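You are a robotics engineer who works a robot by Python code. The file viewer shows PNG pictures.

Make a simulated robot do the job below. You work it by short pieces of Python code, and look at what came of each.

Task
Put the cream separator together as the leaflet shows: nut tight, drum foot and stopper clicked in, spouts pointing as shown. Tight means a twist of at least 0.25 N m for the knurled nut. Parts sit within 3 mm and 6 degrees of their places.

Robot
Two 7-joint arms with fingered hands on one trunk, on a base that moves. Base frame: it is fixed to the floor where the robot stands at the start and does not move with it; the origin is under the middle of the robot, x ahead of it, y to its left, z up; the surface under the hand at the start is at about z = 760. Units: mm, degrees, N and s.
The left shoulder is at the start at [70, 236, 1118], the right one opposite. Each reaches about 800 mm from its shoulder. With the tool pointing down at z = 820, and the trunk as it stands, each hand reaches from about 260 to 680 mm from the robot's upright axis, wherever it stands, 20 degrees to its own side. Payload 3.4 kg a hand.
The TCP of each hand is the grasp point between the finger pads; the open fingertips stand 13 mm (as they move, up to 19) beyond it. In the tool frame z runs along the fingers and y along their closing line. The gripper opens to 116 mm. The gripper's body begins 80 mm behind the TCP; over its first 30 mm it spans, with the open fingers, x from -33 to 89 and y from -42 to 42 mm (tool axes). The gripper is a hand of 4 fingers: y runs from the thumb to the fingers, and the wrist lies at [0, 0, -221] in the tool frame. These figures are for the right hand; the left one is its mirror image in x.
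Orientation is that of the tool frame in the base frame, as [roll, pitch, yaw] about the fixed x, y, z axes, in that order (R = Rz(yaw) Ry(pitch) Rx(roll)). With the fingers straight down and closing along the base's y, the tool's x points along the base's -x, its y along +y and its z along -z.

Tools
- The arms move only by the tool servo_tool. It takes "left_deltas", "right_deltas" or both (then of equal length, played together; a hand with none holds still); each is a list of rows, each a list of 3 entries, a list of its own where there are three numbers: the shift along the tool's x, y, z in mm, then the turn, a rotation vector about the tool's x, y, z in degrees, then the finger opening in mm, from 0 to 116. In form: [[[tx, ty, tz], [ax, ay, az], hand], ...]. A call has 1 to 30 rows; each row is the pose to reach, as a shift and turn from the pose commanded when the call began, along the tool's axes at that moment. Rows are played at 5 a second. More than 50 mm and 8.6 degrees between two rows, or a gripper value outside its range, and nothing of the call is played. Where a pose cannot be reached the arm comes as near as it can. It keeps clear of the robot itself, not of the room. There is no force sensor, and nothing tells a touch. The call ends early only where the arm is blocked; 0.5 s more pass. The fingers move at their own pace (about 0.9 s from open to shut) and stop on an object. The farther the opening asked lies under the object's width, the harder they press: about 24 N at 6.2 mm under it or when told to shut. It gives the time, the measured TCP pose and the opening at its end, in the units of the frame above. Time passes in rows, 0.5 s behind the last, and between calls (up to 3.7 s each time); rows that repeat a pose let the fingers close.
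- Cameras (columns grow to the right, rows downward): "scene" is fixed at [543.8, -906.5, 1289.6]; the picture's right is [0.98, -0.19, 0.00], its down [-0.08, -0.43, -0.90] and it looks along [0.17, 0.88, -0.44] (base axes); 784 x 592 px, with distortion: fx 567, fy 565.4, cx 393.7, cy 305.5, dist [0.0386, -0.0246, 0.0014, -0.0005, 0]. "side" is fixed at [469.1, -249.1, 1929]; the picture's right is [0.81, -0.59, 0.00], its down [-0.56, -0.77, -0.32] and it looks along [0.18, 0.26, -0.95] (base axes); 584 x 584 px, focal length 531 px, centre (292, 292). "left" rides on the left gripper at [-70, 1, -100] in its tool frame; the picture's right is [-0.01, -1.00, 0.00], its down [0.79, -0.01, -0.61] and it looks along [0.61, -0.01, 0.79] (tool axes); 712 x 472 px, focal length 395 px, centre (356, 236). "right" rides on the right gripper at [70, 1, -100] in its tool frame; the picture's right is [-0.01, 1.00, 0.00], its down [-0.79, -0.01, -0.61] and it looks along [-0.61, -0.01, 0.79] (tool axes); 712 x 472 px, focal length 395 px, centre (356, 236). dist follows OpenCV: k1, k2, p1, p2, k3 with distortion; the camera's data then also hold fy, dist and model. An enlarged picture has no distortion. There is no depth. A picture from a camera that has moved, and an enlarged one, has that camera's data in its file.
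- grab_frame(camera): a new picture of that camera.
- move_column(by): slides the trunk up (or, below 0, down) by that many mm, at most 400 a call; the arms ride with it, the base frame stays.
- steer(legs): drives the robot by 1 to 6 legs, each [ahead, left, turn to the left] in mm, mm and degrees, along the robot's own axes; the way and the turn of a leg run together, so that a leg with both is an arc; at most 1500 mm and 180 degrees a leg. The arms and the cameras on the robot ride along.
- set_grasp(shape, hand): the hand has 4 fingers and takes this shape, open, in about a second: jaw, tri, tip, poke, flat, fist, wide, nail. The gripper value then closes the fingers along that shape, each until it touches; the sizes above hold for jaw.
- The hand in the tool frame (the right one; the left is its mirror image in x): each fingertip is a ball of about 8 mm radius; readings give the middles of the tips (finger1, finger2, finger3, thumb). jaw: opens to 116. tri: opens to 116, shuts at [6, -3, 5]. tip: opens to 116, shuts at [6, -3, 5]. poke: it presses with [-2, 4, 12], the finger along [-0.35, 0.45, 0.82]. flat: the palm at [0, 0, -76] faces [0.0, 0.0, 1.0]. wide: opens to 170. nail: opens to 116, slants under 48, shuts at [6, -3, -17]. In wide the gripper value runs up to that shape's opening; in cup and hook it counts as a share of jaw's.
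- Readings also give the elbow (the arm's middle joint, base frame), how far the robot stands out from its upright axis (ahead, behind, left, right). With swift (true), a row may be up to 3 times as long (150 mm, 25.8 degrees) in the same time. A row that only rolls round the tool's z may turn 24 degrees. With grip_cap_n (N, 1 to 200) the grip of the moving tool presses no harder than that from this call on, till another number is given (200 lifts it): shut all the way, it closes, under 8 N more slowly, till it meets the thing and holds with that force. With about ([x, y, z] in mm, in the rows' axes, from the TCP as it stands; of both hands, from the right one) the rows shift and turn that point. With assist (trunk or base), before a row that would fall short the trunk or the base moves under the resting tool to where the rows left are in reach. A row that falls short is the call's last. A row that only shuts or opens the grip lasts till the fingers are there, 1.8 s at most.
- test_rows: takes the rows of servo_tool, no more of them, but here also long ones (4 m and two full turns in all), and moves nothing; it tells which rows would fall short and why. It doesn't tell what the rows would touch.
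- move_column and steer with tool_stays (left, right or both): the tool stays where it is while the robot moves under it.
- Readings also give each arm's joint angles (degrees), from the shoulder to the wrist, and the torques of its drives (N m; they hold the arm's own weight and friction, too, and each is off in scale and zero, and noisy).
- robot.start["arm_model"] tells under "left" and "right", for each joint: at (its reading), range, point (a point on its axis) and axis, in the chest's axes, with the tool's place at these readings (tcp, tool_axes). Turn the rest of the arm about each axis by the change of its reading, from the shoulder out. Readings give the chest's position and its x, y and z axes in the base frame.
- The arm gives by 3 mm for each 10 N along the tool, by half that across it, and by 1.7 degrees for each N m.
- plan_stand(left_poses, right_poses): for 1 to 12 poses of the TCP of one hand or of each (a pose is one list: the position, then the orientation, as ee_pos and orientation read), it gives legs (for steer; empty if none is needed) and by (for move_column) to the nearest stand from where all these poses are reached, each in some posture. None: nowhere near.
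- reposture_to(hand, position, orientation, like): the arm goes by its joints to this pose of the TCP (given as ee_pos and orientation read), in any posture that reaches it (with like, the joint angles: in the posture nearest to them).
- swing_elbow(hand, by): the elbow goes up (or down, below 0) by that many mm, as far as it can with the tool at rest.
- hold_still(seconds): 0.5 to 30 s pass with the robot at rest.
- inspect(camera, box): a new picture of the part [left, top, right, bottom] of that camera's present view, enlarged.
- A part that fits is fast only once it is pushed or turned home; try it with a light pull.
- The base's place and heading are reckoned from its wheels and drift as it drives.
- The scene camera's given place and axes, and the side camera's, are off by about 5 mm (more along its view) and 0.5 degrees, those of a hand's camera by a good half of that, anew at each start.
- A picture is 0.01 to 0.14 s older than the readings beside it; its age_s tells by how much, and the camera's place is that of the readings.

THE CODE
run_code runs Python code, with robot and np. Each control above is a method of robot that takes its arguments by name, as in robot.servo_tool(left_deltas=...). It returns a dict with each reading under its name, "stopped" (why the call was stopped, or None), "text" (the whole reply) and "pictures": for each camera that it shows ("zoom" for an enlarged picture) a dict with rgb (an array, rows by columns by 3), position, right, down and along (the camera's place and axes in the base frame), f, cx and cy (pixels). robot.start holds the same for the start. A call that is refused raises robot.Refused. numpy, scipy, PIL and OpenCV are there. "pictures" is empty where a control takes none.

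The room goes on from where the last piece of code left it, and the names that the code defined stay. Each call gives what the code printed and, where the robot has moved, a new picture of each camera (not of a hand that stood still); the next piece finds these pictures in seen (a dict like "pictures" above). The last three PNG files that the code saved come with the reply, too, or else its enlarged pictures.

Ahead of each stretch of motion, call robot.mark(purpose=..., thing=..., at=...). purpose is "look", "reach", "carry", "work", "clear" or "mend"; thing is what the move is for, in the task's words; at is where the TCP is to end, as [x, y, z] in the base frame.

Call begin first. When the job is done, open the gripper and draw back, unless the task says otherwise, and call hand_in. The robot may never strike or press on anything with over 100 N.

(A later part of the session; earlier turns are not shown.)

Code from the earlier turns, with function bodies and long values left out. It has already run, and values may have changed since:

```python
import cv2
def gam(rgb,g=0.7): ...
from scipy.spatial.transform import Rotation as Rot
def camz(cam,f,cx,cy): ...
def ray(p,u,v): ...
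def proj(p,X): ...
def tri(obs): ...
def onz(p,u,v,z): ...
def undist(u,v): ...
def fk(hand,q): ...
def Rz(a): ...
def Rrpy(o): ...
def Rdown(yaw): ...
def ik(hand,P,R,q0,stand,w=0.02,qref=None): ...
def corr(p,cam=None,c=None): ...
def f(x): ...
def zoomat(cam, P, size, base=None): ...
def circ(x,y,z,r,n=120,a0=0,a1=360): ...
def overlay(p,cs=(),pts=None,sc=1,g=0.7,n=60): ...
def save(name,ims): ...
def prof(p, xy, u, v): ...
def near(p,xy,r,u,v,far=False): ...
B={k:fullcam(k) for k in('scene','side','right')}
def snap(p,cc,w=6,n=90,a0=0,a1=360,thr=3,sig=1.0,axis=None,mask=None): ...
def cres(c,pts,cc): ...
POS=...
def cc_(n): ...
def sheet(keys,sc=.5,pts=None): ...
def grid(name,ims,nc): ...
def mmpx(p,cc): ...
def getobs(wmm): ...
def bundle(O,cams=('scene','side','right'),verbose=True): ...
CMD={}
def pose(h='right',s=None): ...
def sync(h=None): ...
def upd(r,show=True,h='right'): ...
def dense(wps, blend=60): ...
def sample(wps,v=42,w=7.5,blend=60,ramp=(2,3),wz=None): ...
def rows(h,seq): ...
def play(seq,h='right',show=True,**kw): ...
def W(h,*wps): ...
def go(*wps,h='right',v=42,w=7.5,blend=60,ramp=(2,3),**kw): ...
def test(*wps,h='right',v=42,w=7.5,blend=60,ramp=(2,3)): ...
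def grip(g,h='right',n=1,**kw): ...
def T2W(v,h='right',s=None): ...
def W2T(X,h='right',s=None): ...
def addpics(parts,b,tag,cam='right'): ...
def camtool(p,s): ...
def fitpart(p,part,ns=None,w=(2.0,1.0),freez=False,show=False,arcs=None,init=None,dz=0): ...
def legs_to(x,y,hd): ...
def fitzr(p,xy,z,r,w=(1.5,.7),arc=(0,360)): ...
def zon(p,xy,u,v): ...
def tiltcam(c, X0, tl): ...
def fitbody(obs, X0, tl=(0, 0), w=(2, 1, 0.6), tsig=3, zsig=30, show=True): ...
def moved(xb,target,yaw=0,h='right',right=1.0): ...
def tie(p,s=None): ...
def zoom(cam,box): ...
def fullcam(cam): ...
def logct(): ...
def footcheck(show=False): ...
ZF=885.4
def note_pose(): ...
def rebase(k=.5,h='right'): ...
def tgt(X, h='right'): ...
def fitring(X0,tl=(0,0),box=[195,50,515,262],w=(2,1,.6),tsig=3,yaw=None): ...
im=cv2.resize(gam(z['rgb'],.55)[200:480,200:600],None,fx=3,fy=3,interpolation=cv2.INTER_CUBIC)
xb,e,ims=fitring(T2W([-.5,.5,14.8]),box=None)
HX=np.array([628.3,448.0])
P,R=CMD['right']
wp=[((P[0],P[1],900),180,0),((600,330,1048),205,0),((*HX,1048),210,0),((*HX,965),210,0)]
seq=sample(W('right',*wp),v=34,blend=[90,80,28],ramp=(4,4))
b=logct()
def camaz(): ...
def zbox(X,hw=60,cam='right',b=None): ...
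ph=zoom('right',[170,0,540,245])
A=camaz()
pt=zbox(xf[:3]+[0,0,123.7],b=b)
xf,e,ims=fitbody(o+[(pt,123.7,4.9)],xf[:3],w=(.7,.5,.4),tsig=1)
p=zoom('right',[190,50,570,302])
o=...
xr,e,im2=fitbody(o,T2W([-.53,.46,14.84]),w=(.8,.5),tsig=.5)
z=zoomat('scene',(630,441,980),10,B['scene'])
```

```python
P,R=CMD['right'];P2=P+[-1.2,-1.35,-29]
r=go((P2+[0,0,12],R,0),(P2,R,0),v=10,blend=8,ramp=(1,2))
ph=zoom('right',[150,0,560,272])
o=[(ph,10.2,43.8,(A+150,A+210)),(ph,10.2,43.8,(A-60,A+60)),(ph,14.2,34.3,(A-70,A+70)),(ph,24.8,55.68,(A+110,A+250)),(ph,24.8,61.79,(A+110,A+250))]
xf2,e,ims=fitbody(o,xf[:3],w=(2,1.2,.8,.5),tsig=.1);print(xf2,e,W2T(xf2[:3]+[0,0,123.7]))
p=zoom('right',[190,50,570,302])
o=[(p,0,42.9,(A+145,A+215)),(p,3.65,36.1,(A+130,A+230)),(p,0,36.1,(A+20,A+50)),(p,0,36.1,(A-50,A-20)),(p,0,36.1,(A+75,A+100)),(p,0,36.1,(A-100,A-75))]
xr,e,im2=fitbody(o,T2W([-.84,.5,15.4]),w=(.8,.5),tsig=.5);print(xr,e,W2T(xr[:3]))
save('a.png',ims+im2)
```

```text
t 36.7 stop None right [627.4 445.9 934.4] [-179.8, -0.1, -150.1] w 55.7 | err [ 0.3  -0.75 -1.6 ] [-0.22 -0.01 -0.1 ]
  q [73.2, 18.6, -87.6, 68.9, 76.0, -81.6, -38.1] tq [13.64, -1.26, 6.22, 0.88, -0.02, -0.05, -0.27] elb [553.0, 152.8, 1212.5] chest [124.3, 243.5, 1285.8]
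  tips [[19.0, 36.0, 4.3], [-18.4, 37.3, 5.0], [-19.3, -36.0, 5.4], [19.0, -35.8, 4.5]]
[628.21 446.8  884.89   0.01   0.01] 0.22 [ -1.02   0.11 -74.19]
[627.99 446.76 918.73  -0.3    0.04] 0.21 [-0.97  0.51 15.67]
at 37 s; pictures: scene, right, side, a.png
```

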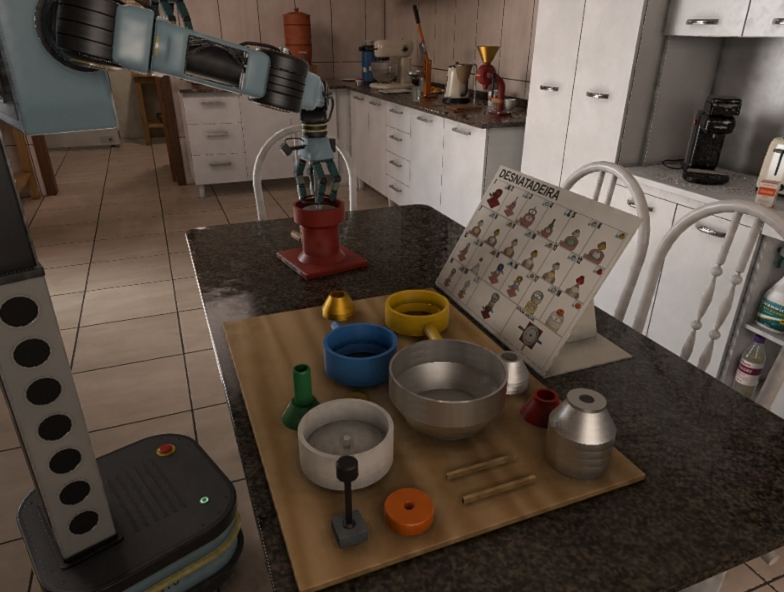

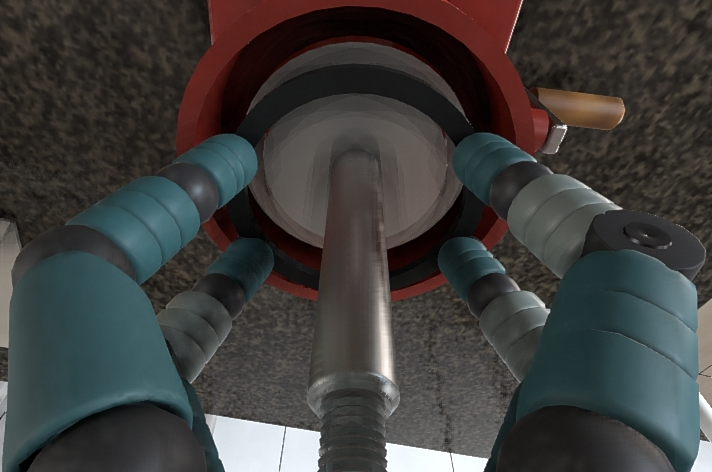

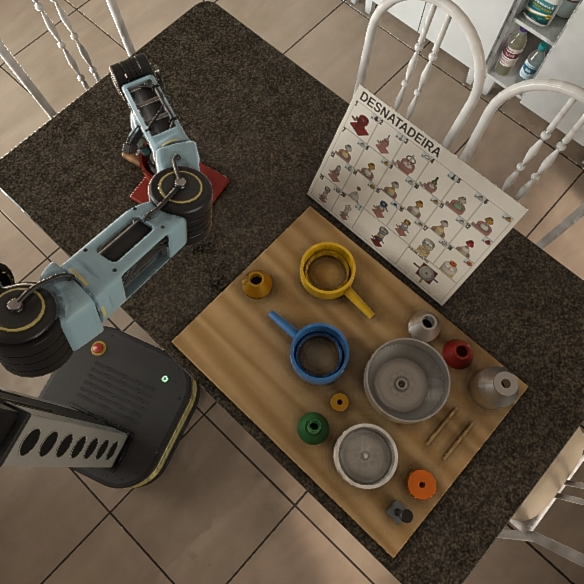

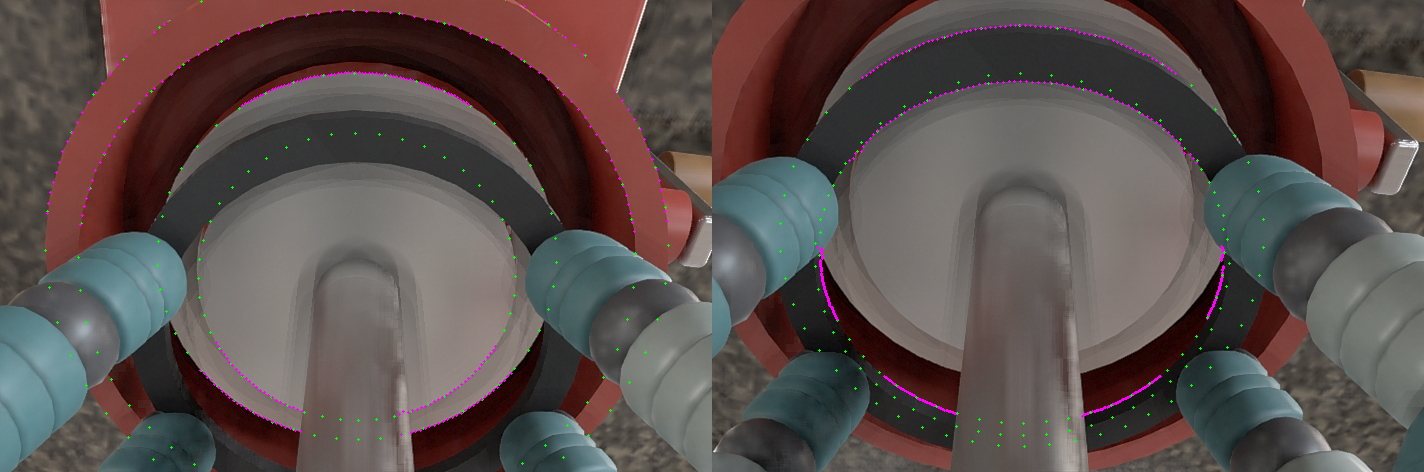

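```python
robot.mark(purpose='clear',thing='black ring',at=[627,447,1035])
r=grip(82)
p=zoom('right',[190,30,530,255])
o=[(p,3.65,42.9,(A-100,A+100)),(p,3.65,36.1,(A+100,A+260)),(p,3.65,42.9,(A+100,A+260))]
xr,e,im2=fitbody(o,xf2[:3]+[0,0,10.2],w=(2,1.2,.8,.5),tsig=5);print(xr,e,xr[:3]-xf2[:3])
save('a.png',[gam(p['rgb'])]+im2)
```

```text
t 37.7 stop None right [627.3 446.  934.5] [-179.8, -0.1, -150.2] w 82.0 | err [ 0.2  -0.65 -1.5 ] [-0.22 -0.01 -0.2 ]
  q [73.2, 18.6, -87.6, 68.9, 76.0, -81.6, -38.1] tq [14.2, -1.13, 6.49, 1.36, 0.05, -0.16, -0.3] elb [553.2, 153.1, 1213.2] chest [124.2, 243.5, 1285.8]
  tips [[18.9, 49.3, 4.8], [-19.5, 49.0, 5.0], [-19.3, -48.6, 5.1], [19.1, -49.2, 4.5]]
[627.58 446.75 895.13  -0.1    0.22] 0.34 [-0.63 -0.05 10.24]
at 38 s; pictures: scene, right, side, a.png
```

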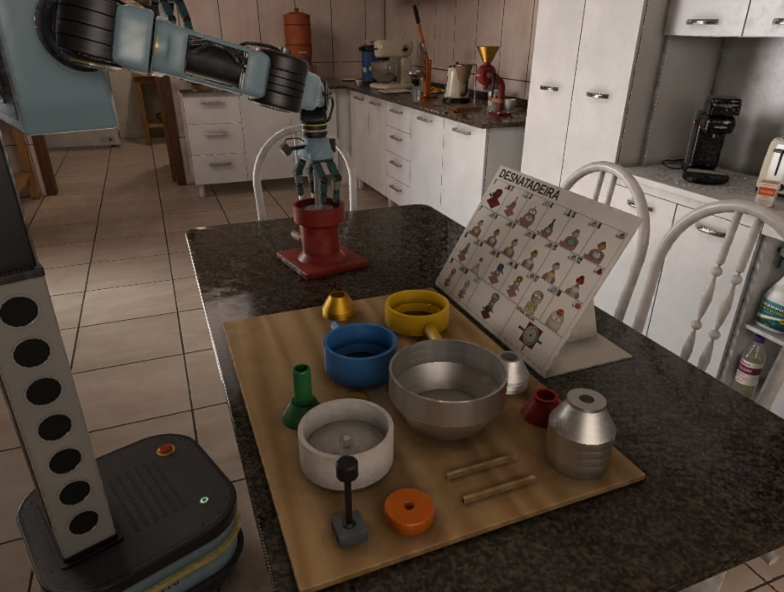

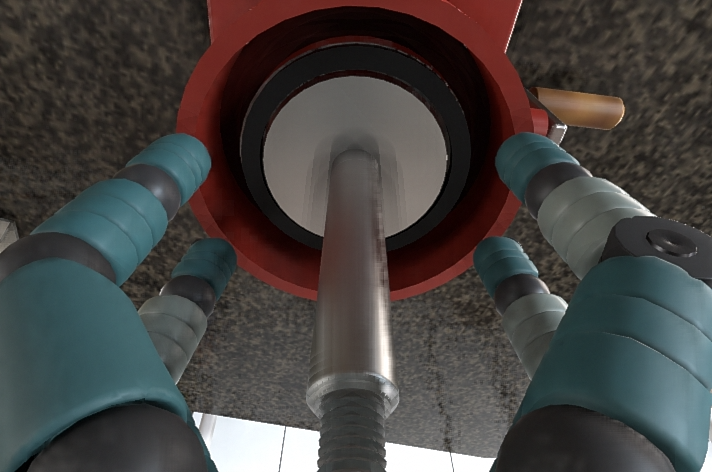

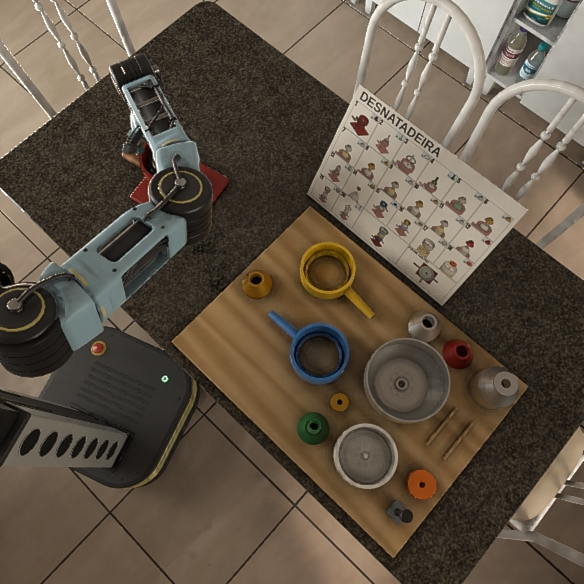

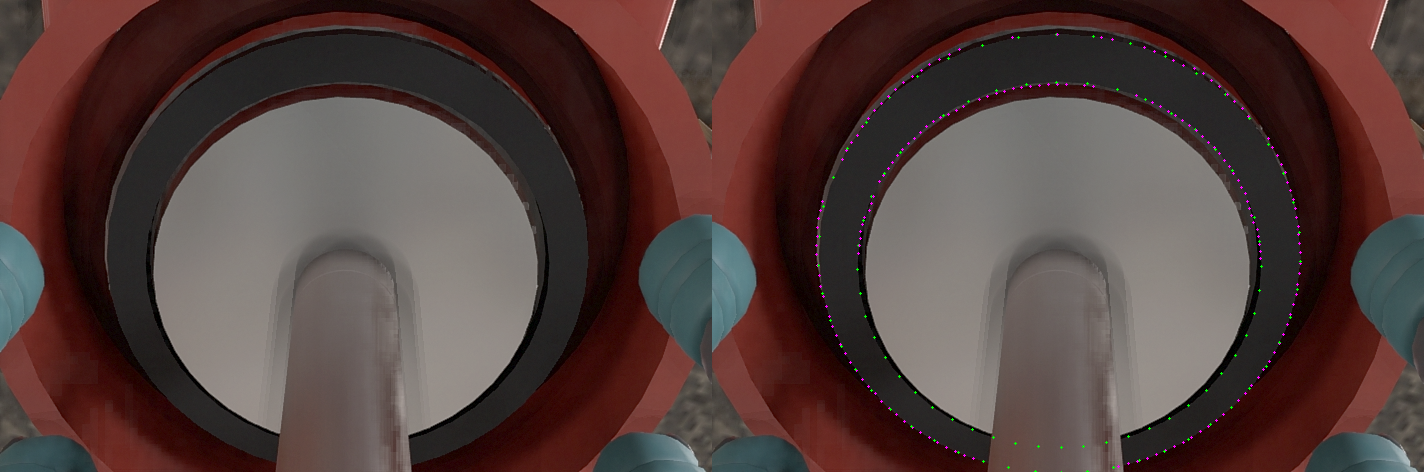

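```python
rebase(.3)
P,R=CMD['right']
POS['green']=[558.3,-205.1]
robot.mark(purpose='reach',thing='green cone',at=[577,-205,839])
wp=[(P+[0,0,110],210,82),((580,-100,1000),185,56),((577.3,-205.1,900),180,50)]
r=go(*wp,blend=[40,110]);note_pose()
b=logct()
pg=zbox([*POS['green'],810],hw=130,b=b);x,im=fitpart(pg,'green',w=(3,2,1,.6),freez=True,show=True);print(x);save('a.png',im)
```

```text
t 43.5 stop None right [ 577.4 -203.5  901.1] [-179.8, -0.1, -179.8] w 50.8 | err [0.1 1.6 1.1] [-0.2  0.1  0.2]
  q [73.8, 119.9, -113.1, 98.0, 93.7, -52.3, -84.3] tq [-1.48, 3.44, 5.95, -0.59, 0.02, -0.21, -0.28] elb [330.6, -198.1, 1308.7] chest [123.4, 239.8, 1285.7]
  tips [[19.2, 32.7, 4.1], [-19.2, 33.0, 4.1], [-19.8, -32.9, 4.2], [17.5, -33.6, 5.5]]
  cam in tool [ 70.07  -0.7  -97.18]
[ 558.   -204.53    0.89]
at 44 s; pictures: scene, right, side, a.png
```

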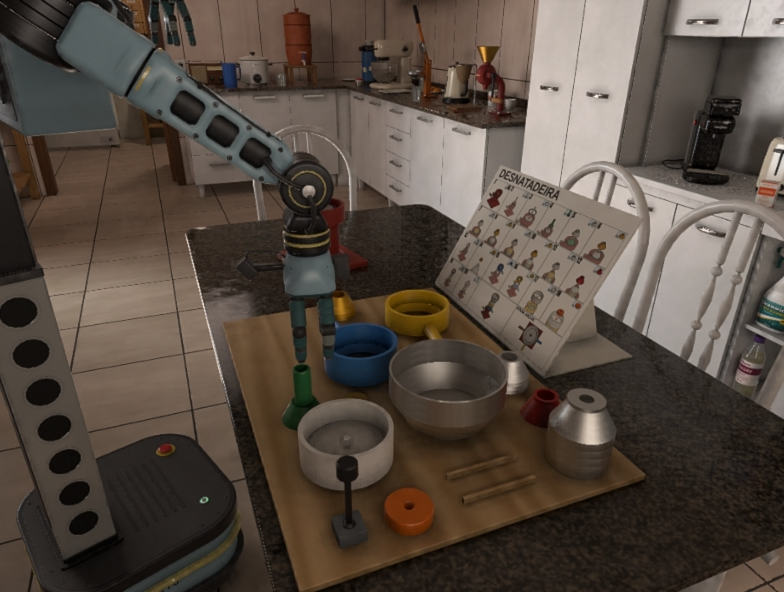

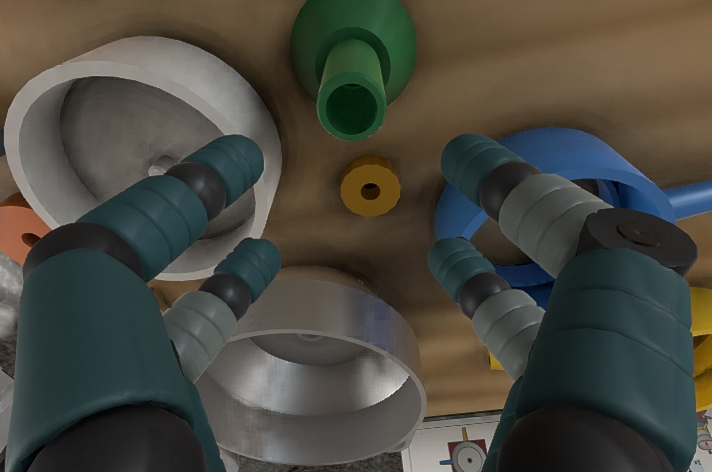

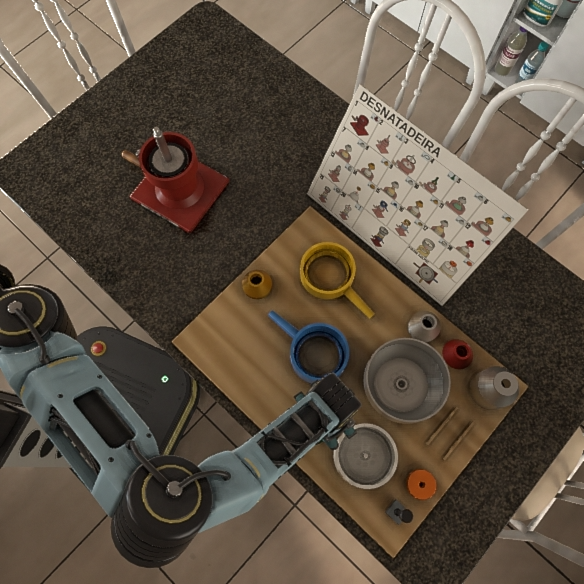

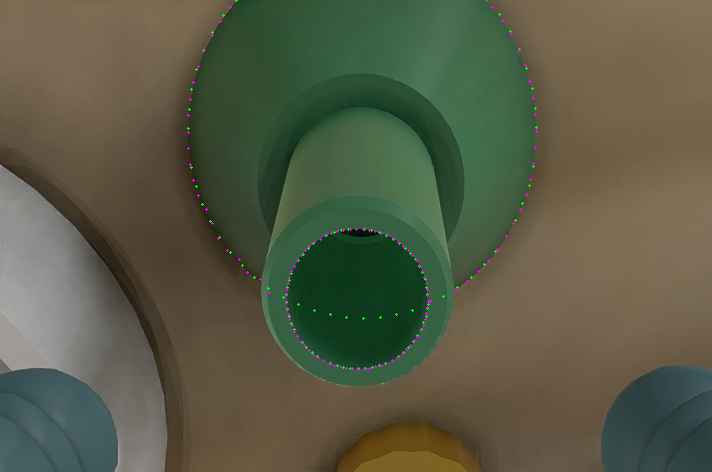

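```python
pn=zbox([635,-195,786],hw=60,b=b);xn,imn=fitpart(pn,'nut',init=[635.2,-194.7],w=(2,1,.6),freez=True,show=True);print('nut',xn);PN=pn
SP=np.array([628.0,447.1])
P=tgt([558.0+19,-204.5,839.5])
r=go((P+[0,0,30],180,46),(P,180,42),v=22,blend=15,ramp=(1,3),show=False)
r=grip(0,grip_cap_n=15)
def fitgreen(Xt,tl=(0,0),w=(2,1,.5)):
    A=camaz();p=zoom('right',[215,20,495,206]);pt=zbox(T2W(Xt)+[0,0,84.8],hw=75)
    xb,e,ims=fitbody([(p,0,33.75,(A+60,A+300)),(pt,84.8,9.34)],T2W(Xt),tl,w=w);print('green',xb,e,W2T(xb[:3]));return xb,ims
xb,ims=fitgreen([19,0,66]);save('a.png',ims+[imn])
```

```text
nut [ 634.69 -194.27    0.9 ]
t 46.7 stop None right [ 577.1 -206.8  838. ] [-180.0, 0.2, 179.8] w 20.7 | err [ 0.2 -0.7 -0.4] [-0.  -0.2 -0.2]
  q [76.6, 111.0, -126.1, 89.9, 97.1, -41.3, -85.0] tq [0.03, 2.33, 5.09, -0.89, 0.01, -0.21, -0.23] elb [369.1, -193.0, 1288.9] chest [123.1, 239.5, 1284.3]
  tips [[19.1, 21.4, 5.1], [-18.6, 10.1, 3.8], [-18.1, -20.9, 2.9], [17.5, -20.3, 5.1]]
green [ 558.34 -205.89  771.22    0.12   -0.31] 0.24 [18.99  0.84 66.72]
at 47 s; pictures: scene, right, side
```

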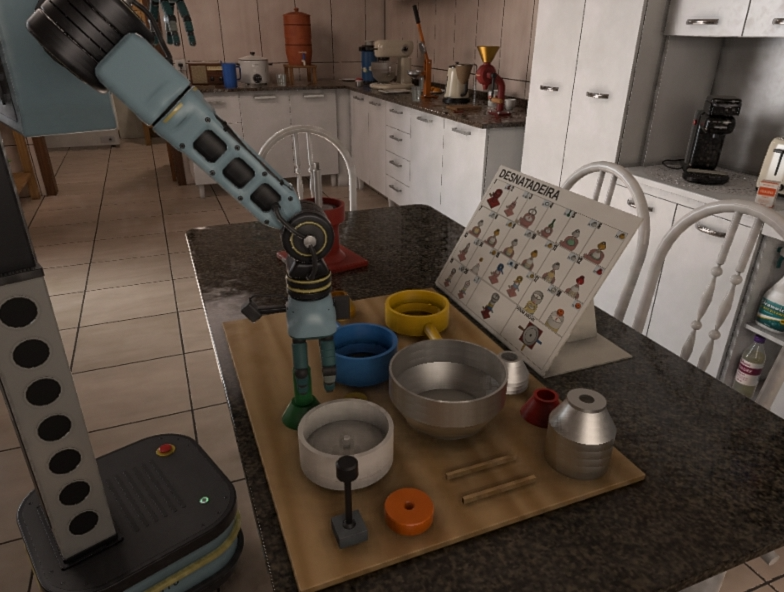

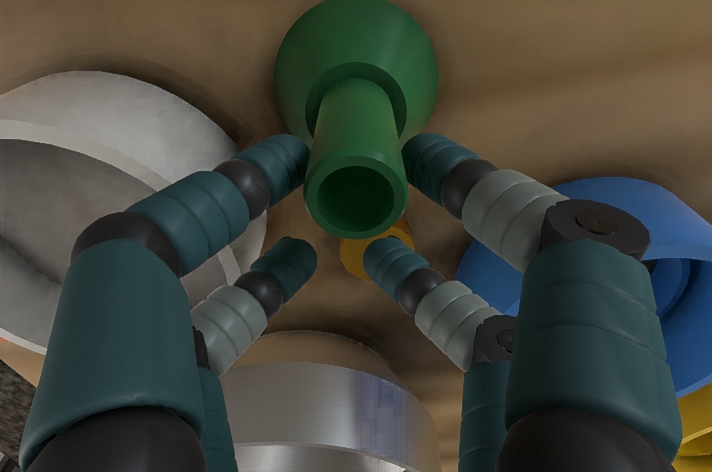

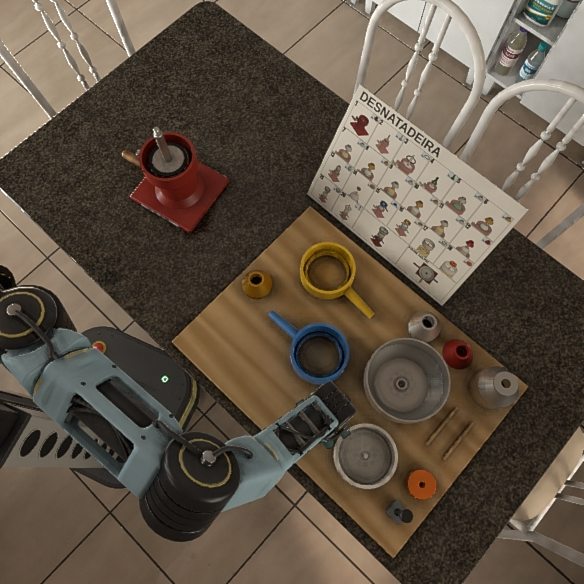

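```python
r=robot.grab_frame(camera='right');print(r['text'])
xb,ims=fitgreen([19,0.8,66.7]);save('a.png',[gam(r['pictures']['right']['rgb'])]+ims[:1])
```

```text
taken
green [ 558.34 -205.9   771.22    0.11   -0.32] 0.21 [19.    0.84 66.71]
at 47 s; pictures: a.png
```

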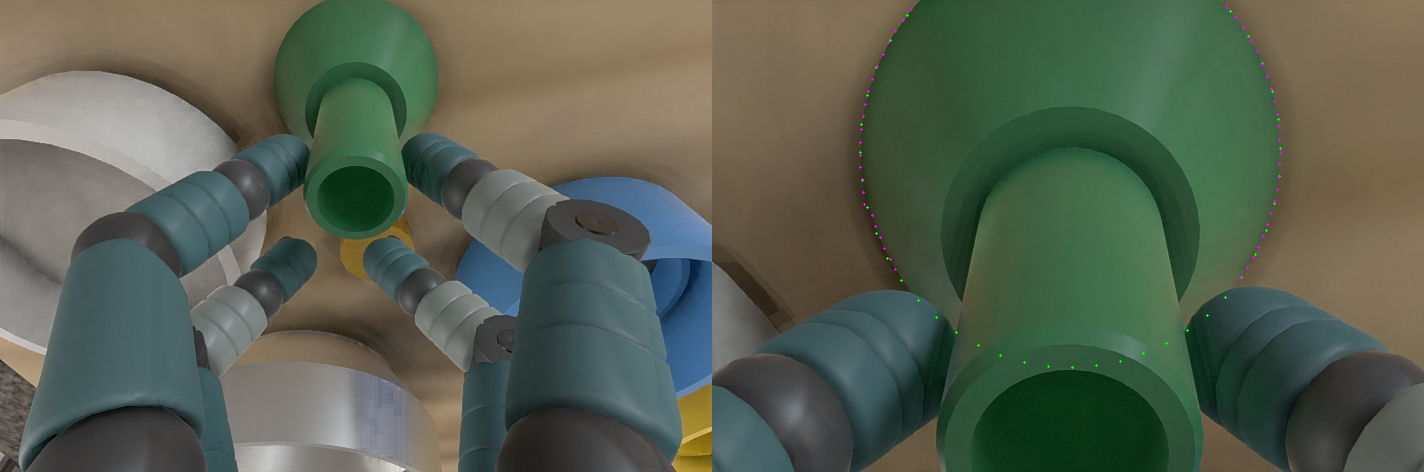

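```python
P,R=CMD['right']
robot.mark(purpose='carry',thing='green cone',at=[644,457,967])
r=play([(P+[0,0,d],R,0) for d in (0,0,4,11,20)])
xb,ims=fitgreen([19,0.8,66.7]);save('a.png',ims)
```

```text
t 48.4 stop None right [ 577.3 -205.6  859. ] [-180.0, 0.1, 179.8] w 12.2 | err [0.4 0.5 0.6] [-0.  -0.1 -0.2]
  q [75.3, 114.2, -121.2, 92.9, 95.4, -45.0, -84.3] tq [-0.43, 3.08, 5.52, -0.92, 0.1, -0.2, -0.31] elb [357.9, -199.1, 1292.3] chest [123.3, 239.5, 1284.3]
  tips [[19.3, 18.4, 5.2], [-18.8, 2.7, 3.9], [-19.1, -6.6, 4.3], [17.7, -17.0, 4.9]]
green [ 559.06 -203.71  790.93   -0.71   -0.28] 1.58 [18.37  1.83 68.04]
at 48 s; pictures: scene, right, side, a.png
```

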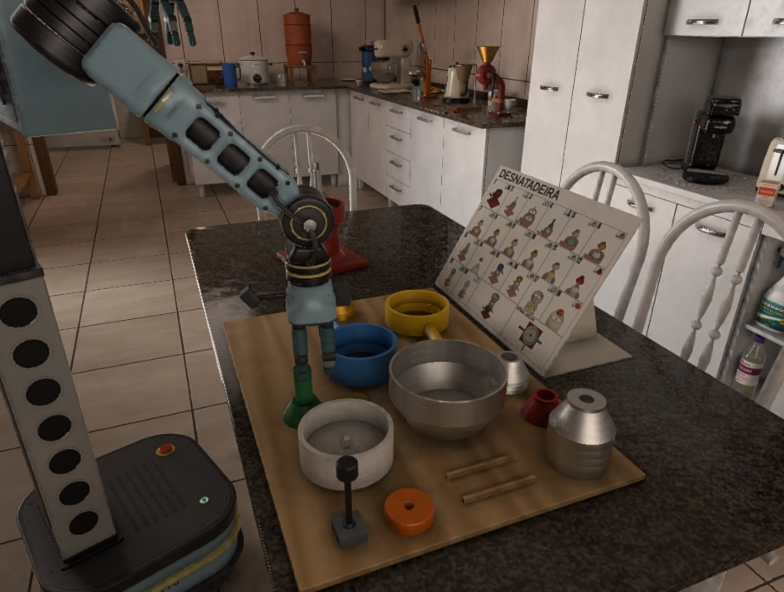

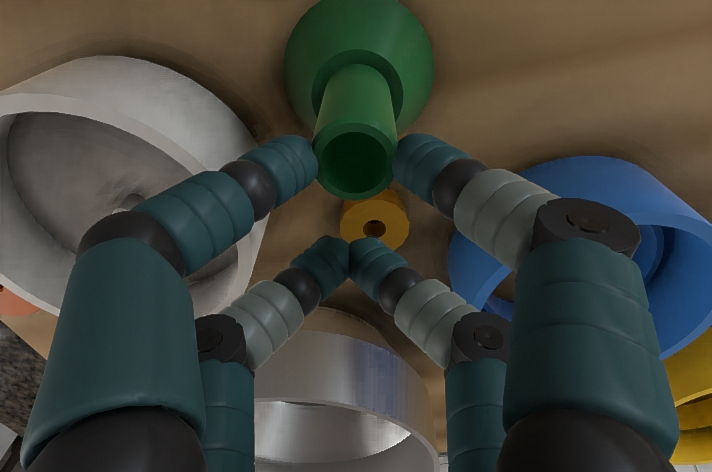

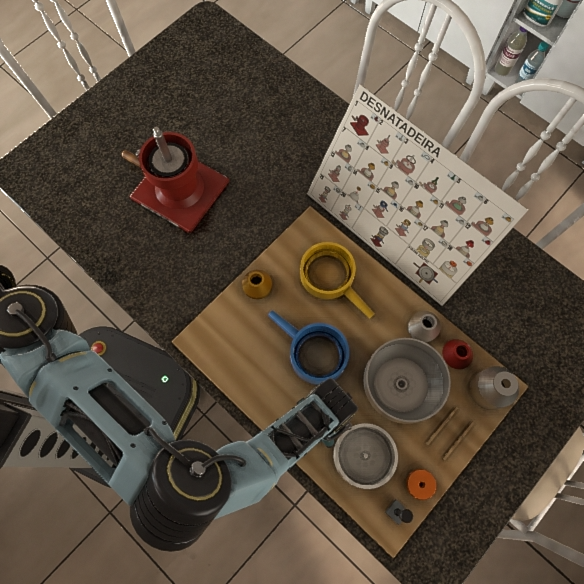

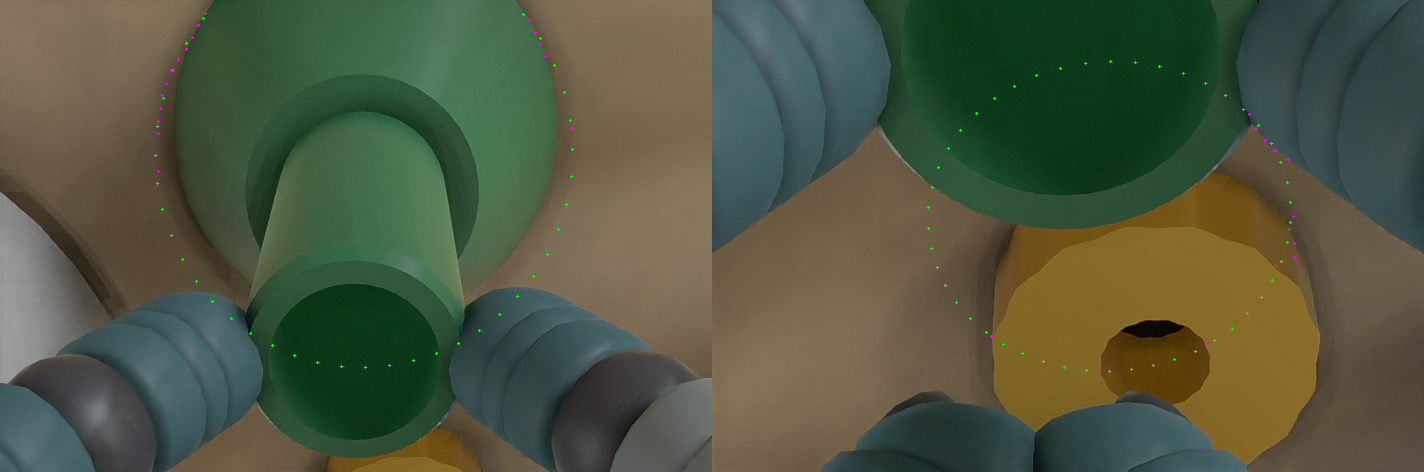

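```python
X=W2T([558.3,-204.7,772.5]);xb,ims=fitgreen(X,w=(2.5,1.5,.8,.5));save('a.png',ims)
z=zoomat('scene',(552,-210,830),10,B['scene']);save('b.png',gam(z['rgb']))
```

```text
green [ 558.87 -203.66  773.73    1.04   -0.67] 0.22 [18.58  1.88 85.24]
at 48 s; pictures: a.png, b.png
```

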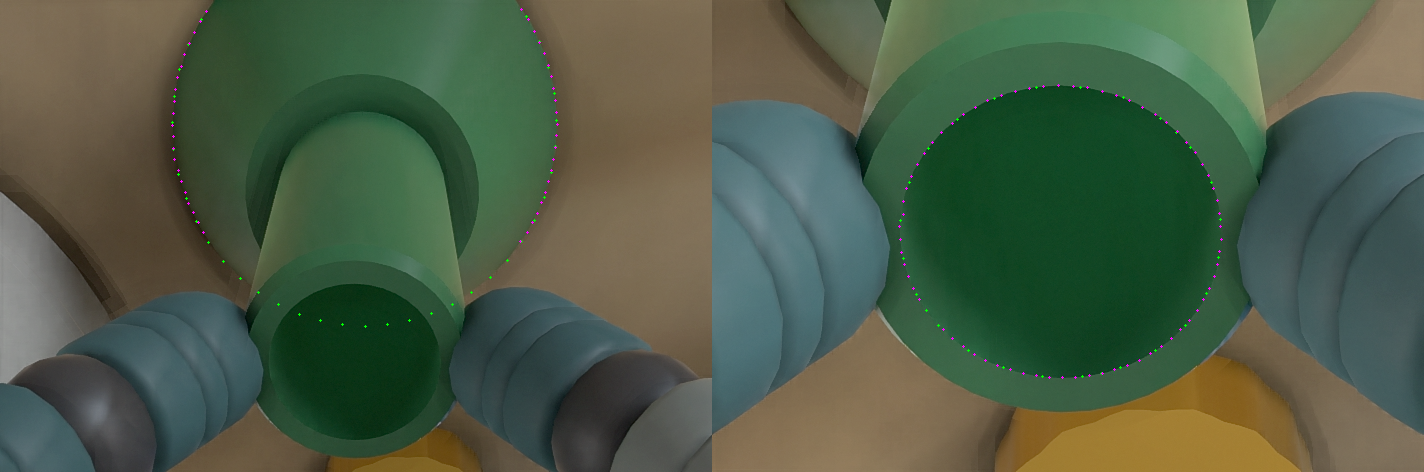

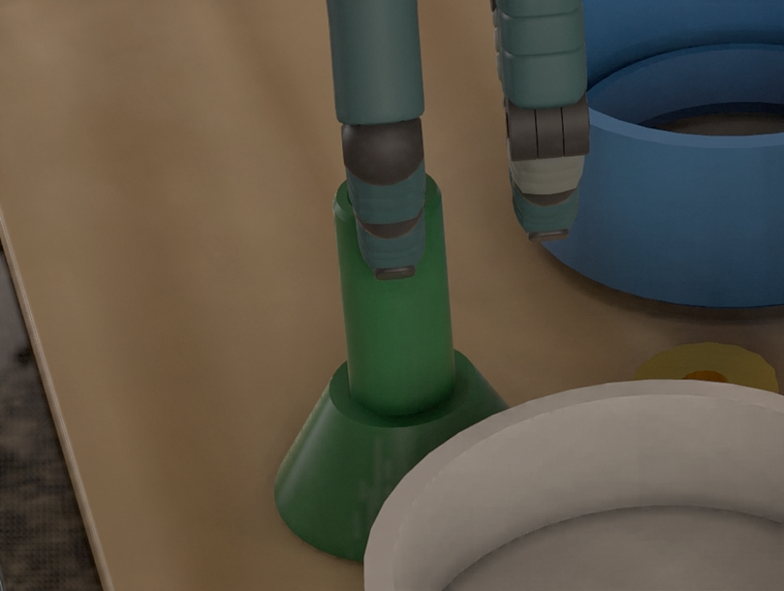

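```python
P,R=CMD['right']
robot.mark(purpose='mend',thing='green cone',at=(P-[0,0,20]).round(0).tolist())
r=play([(P-[0,0,1],R,36),(P-[0,0,1],R,38),(P-[0,0,8],R,38),(P-[-.2,-.6,16],R,38),(P-[-.2,-.6,20],R,38)],grip_cap_n=200,show=False)
r=grip(0)
xb,ims=fitgreen([19,0.5,66.7]);save('a.png',ims)
```

```text
t 52.2 stop None right [ 577.4 -204.8  838.5] [-180.0, 0.2, 179.8] w 16.7 | err [0.3 0.7 0.1] [-0.  -0.2 -0.2]
  q [75.9, 110.7, -125.7, 90.0, 97.4, -41.1, -84.8] tq [-0.32, 3.02, 5.08, -1.33, 0.02, -0.13, -0.28] elb [373.4, -194.4, 1288.0] chest [123.3, 239.6, 1284.3]
  tips [[18.9, 20.1, 4.8], [-19.5, 8.4, 5.0], [-18.2, -5.9, 4.2], [18.3, -20.7, 4.4]]
green [ 558.63 -205.05  771.66    0.14   -0.33] 0.23 [19.   -0.32 66.78]
at 52 s; pictures: scene, right, side, a.png
```

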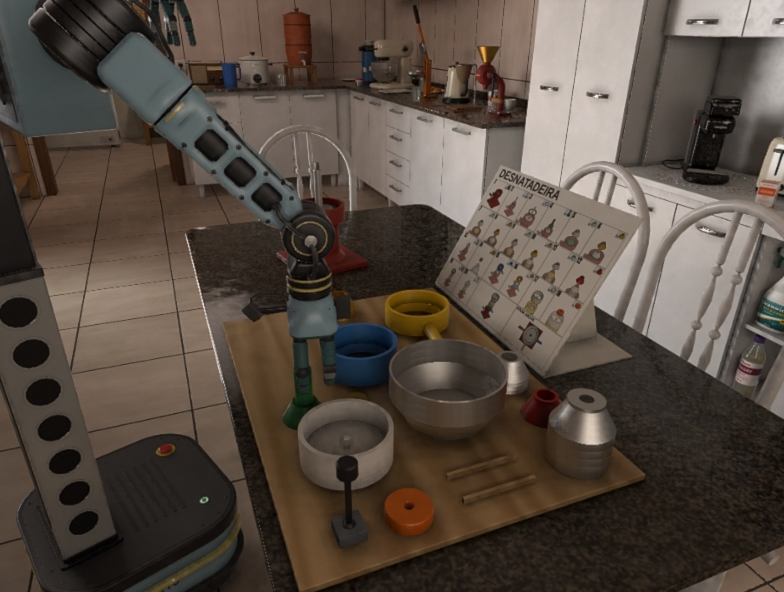

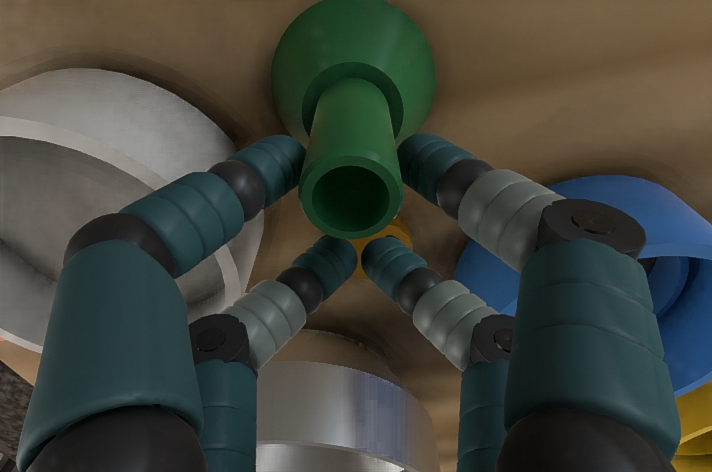

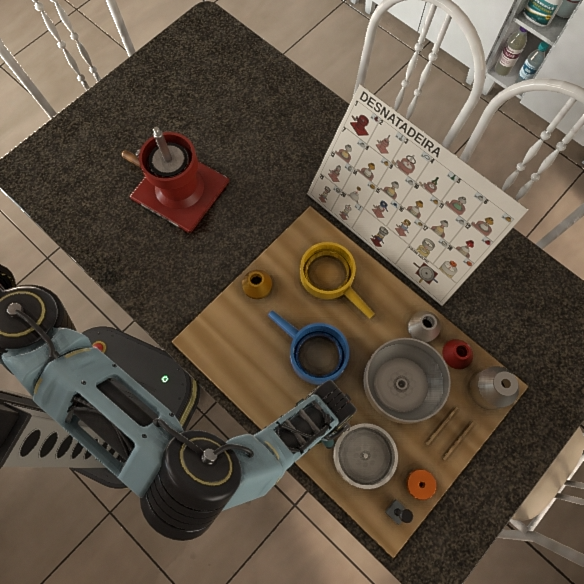

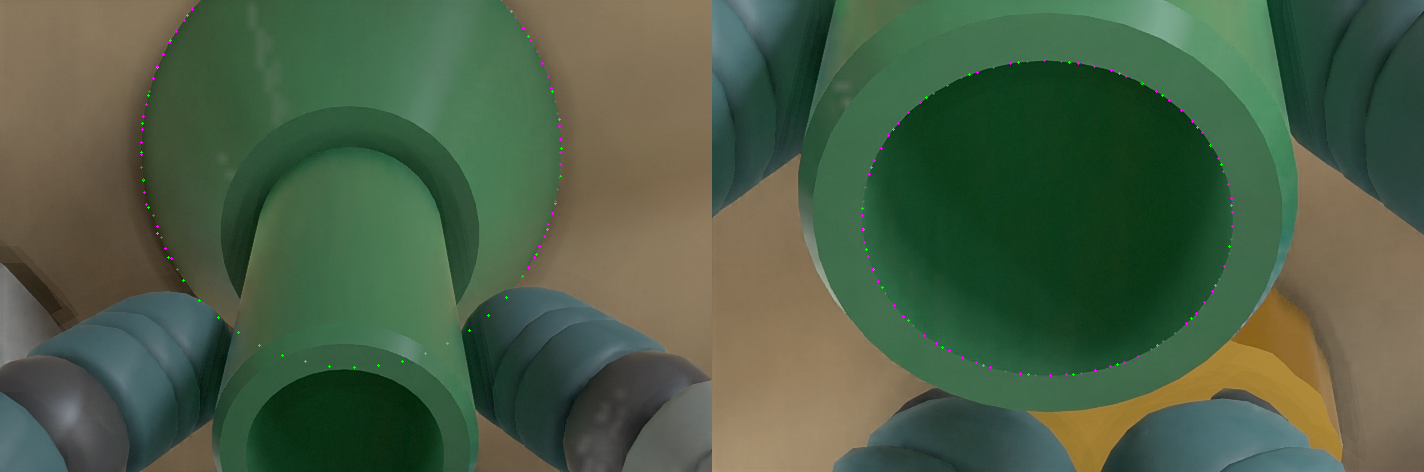

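```python
r=grip(0,n=3)
xb,ims=fitgreen([19,-0.3,66.7]);save('a.png',ims)
```

```text
t 53.1 stop None right [ 577.2 -204.8  838.5] [-180.0, 0.2, 179.8] w 14.8 | err [0.1 0.7 0.1] [-0.  -0.2 -0.2]
  q [75.9, 110.7, -125.7, 90.0, 97.4, -41.1, -84.8] tq [0.11, 2.65, 5.02, -1.47, 0.05, -0.21, -0.29] elb [373.4, -194.4, 1288.0] chest [123.2, 239.6, 1284.3]
  tips [[19.0, 16.8, 3.9], [-19.2, 6.5, 4.0], [-19.1, -4.1, 4.7], [17.4, -16.6, 2.7]]
green [ 558.65 -206.38  772.64   -1.41   -0.43] 0.2 [18.77 -1.65 65.8 ]
at 53 s; pictures: scene, side, a.png
```

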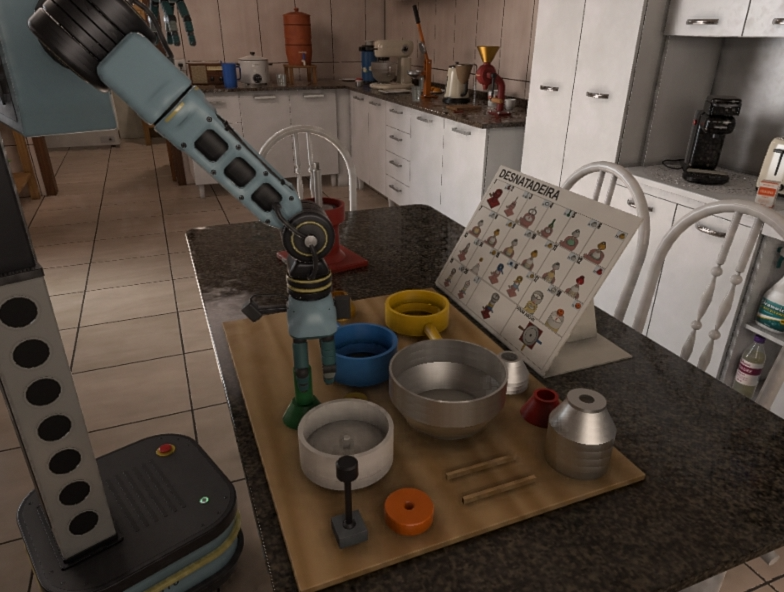

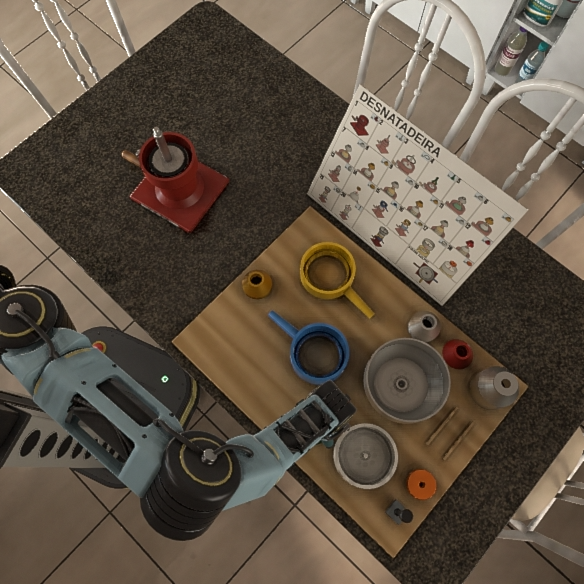

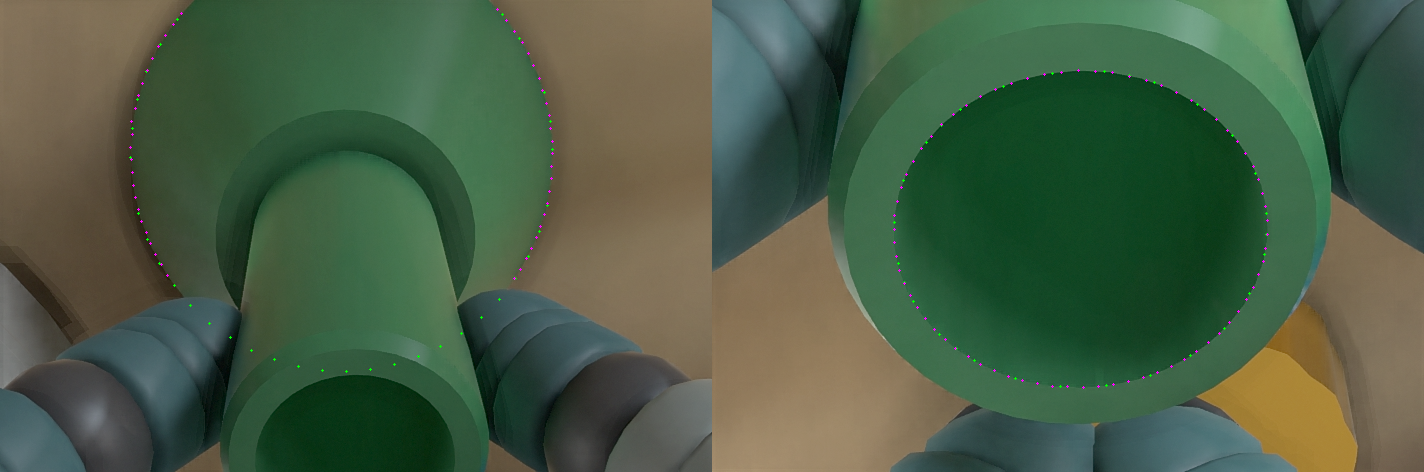

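```python
def inhand(xb):
    P,R=pose();Rb=Rot.from_rotvec(np.radians([xb[3],xb[4],0])).as_matrix();return R.T@(xb[:3]-P),R.T@Rb[:,2]
def place_pose(ih,target,yaw,k=1.):
    R=Rdown(yaw);a=R@ih[1];v=np.cross(a,[0,0,1.]);R=Rot.from_rotvec(v*k).as_matrix()@R
    return np.array(target,float)-R@ih[0],R
def tilt_of(ih):
    a=pose()[1]@ih[1];return np.degrees([-a[1],a[0]])
IH=inhand(xb);print(IH)
Ph,Rh=place_pose(IH,[*SP,1019],210)
P,R=CMD['right']
robot.mark(purpose='carry',thing='green cone',at=(Ph-[0,0,119]).round(0).tolist())
r=go((P+[0,0,130],R,0),((625,330,1105),205,0),(Ph+[0,0,16],Rh,0),(Ph,Rh,0),blend=[80,90,14],ramp=(3,4));note_pose()
b=logct()
xb,ims=fitgreen(IH[0],tilt_of(IH));A=camaz()
ph=zoom('right',[205,0,505,199]);x,im=fitpart(ph,'hous',init=SP,w=(2,1,.6),freez=True,show=True);print('housing',x)
z=zoomat('scene',(630,441,1020),10,B['scene'])
grid('a.png',ims+[im,gam(z['rgb'])[60:532,:712]],2)
```

```text
(array([18.77, -1.65, 65.8 ]), array([ 0.  ,  0.02, -1.  ]))
t 59.2 stop None right [ 643.3  457.2 1084.6] [178.8, 0.1, -150.2] w 14.5 | err [-1.18  0.55 -0.14] [-0.01 -0.4  -0.2 ]
  q [87.0, 18.5, -80.6, 68.6, 84.8, -95.7, -39.6] tq [14.37, -0.47, 6.78, 0.73, 0.05, -0.19, -0.27] elb [563.1, 159.4, 1273.7] chest [123.2, 244.1, 1283.5]
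  tips [[19.0, 16.8, 3.9], [-19.2, 6.5, 4.0], [-19.1, -4.1, 4.7], [19.1, -17.2, 2.9]]
  cam in tool [ 69.49   0.38 -99.64]
green [ 626.19  447.11 1018.47   -0.37    0.55] 0.17 [19.98 -1.64 66.07]
housing [628.58 447.52   1.87]
at 59 s; pictures: scene, right, side, a.png
```

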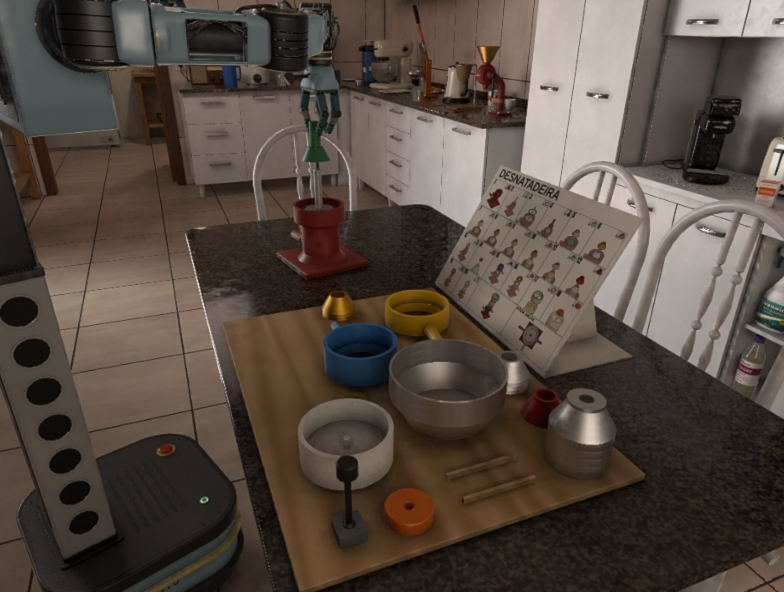

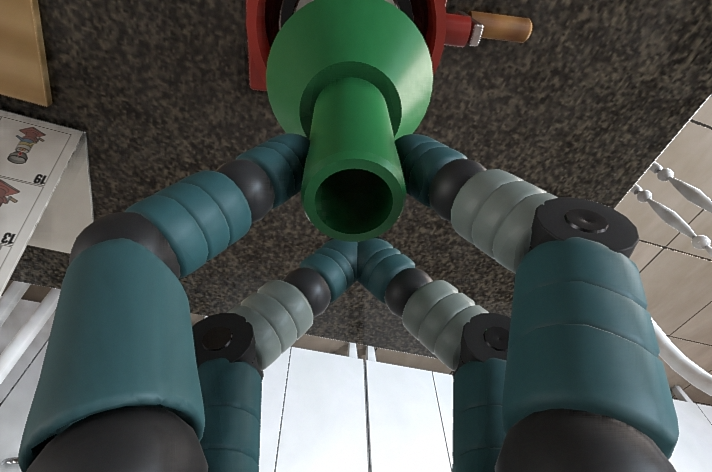

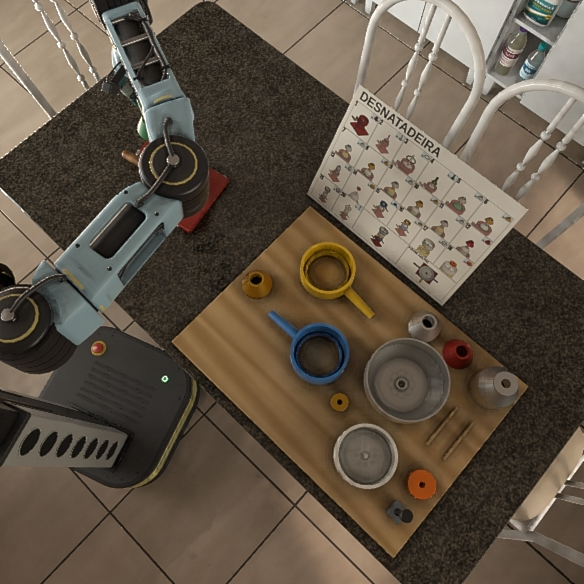

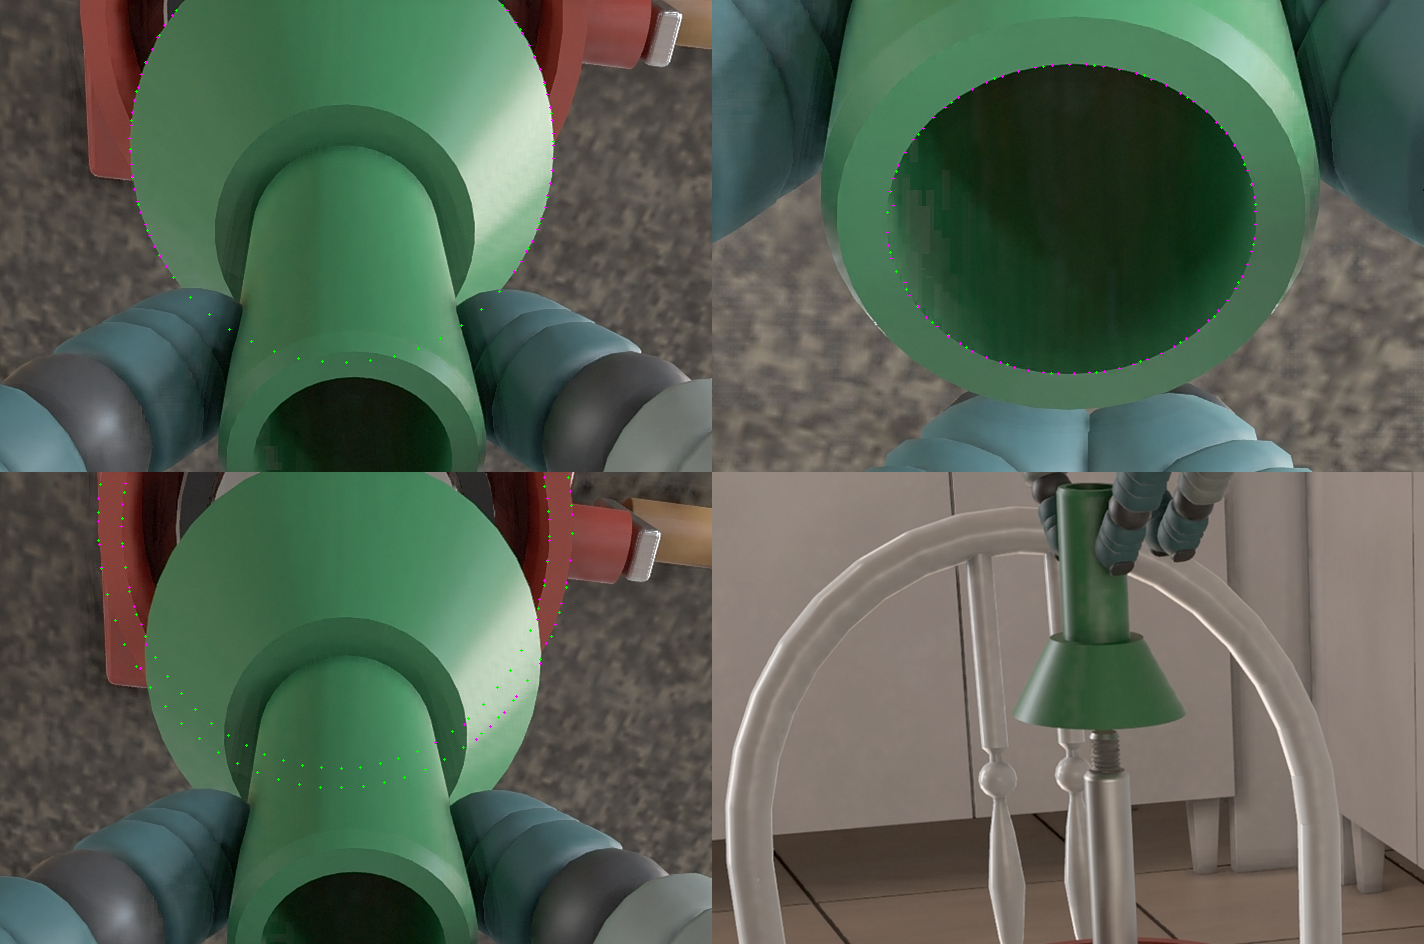

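```python
P,R=moved(xb,[628.1,447.4,1014])
r=play([(P-[0,0,d],R,0) for d in (0,5,12,21,31,41,50,56)]);note_pose()
IH=inhand(xb) if False else IH
xb2,ims=fitgreen([19.98,-1.64,66.07],(0,0))
ph=zoom('right',[205,0,505,199]);x,im=fitpart(ph,'hous',init=SP,w=(2,1,.6),freez=True,show=True);print('housing',x)
```

```text
t 61.3 stop None right [ 645.2  457.4 1024.5] [178.5, 0.2, -150.3] w 14.5 | err [-0.56  0.89  0.  ] [-0.07  0.21 -0.3 ]
  q [81.1, 18.8, -82.3, 68.0, 81.0, -89.8, -40.5] tq [14.24, -0.82, 6.64, 0.68, -0.08, -0.07, -0.28] elb [563.2, 157.4, 1246.7] chest [123.0, 244.1, 1283.5]
  tips [[19.2, 15.9, 4.2], [-19.2, 6.5, 4.0], [-19.1, -4.1, 4.7], [17.8, -17.5, 3.2]]
green [625.19 446.74 958.6   -0.95   1.92] 0.6 [22.89 -1.07 65.82]
housing [626.95 447.39   0.56]
at 61 s; pictures: scene, right, side, 212_zoom.png, 214_zoom.png, 215_zoom.png
```

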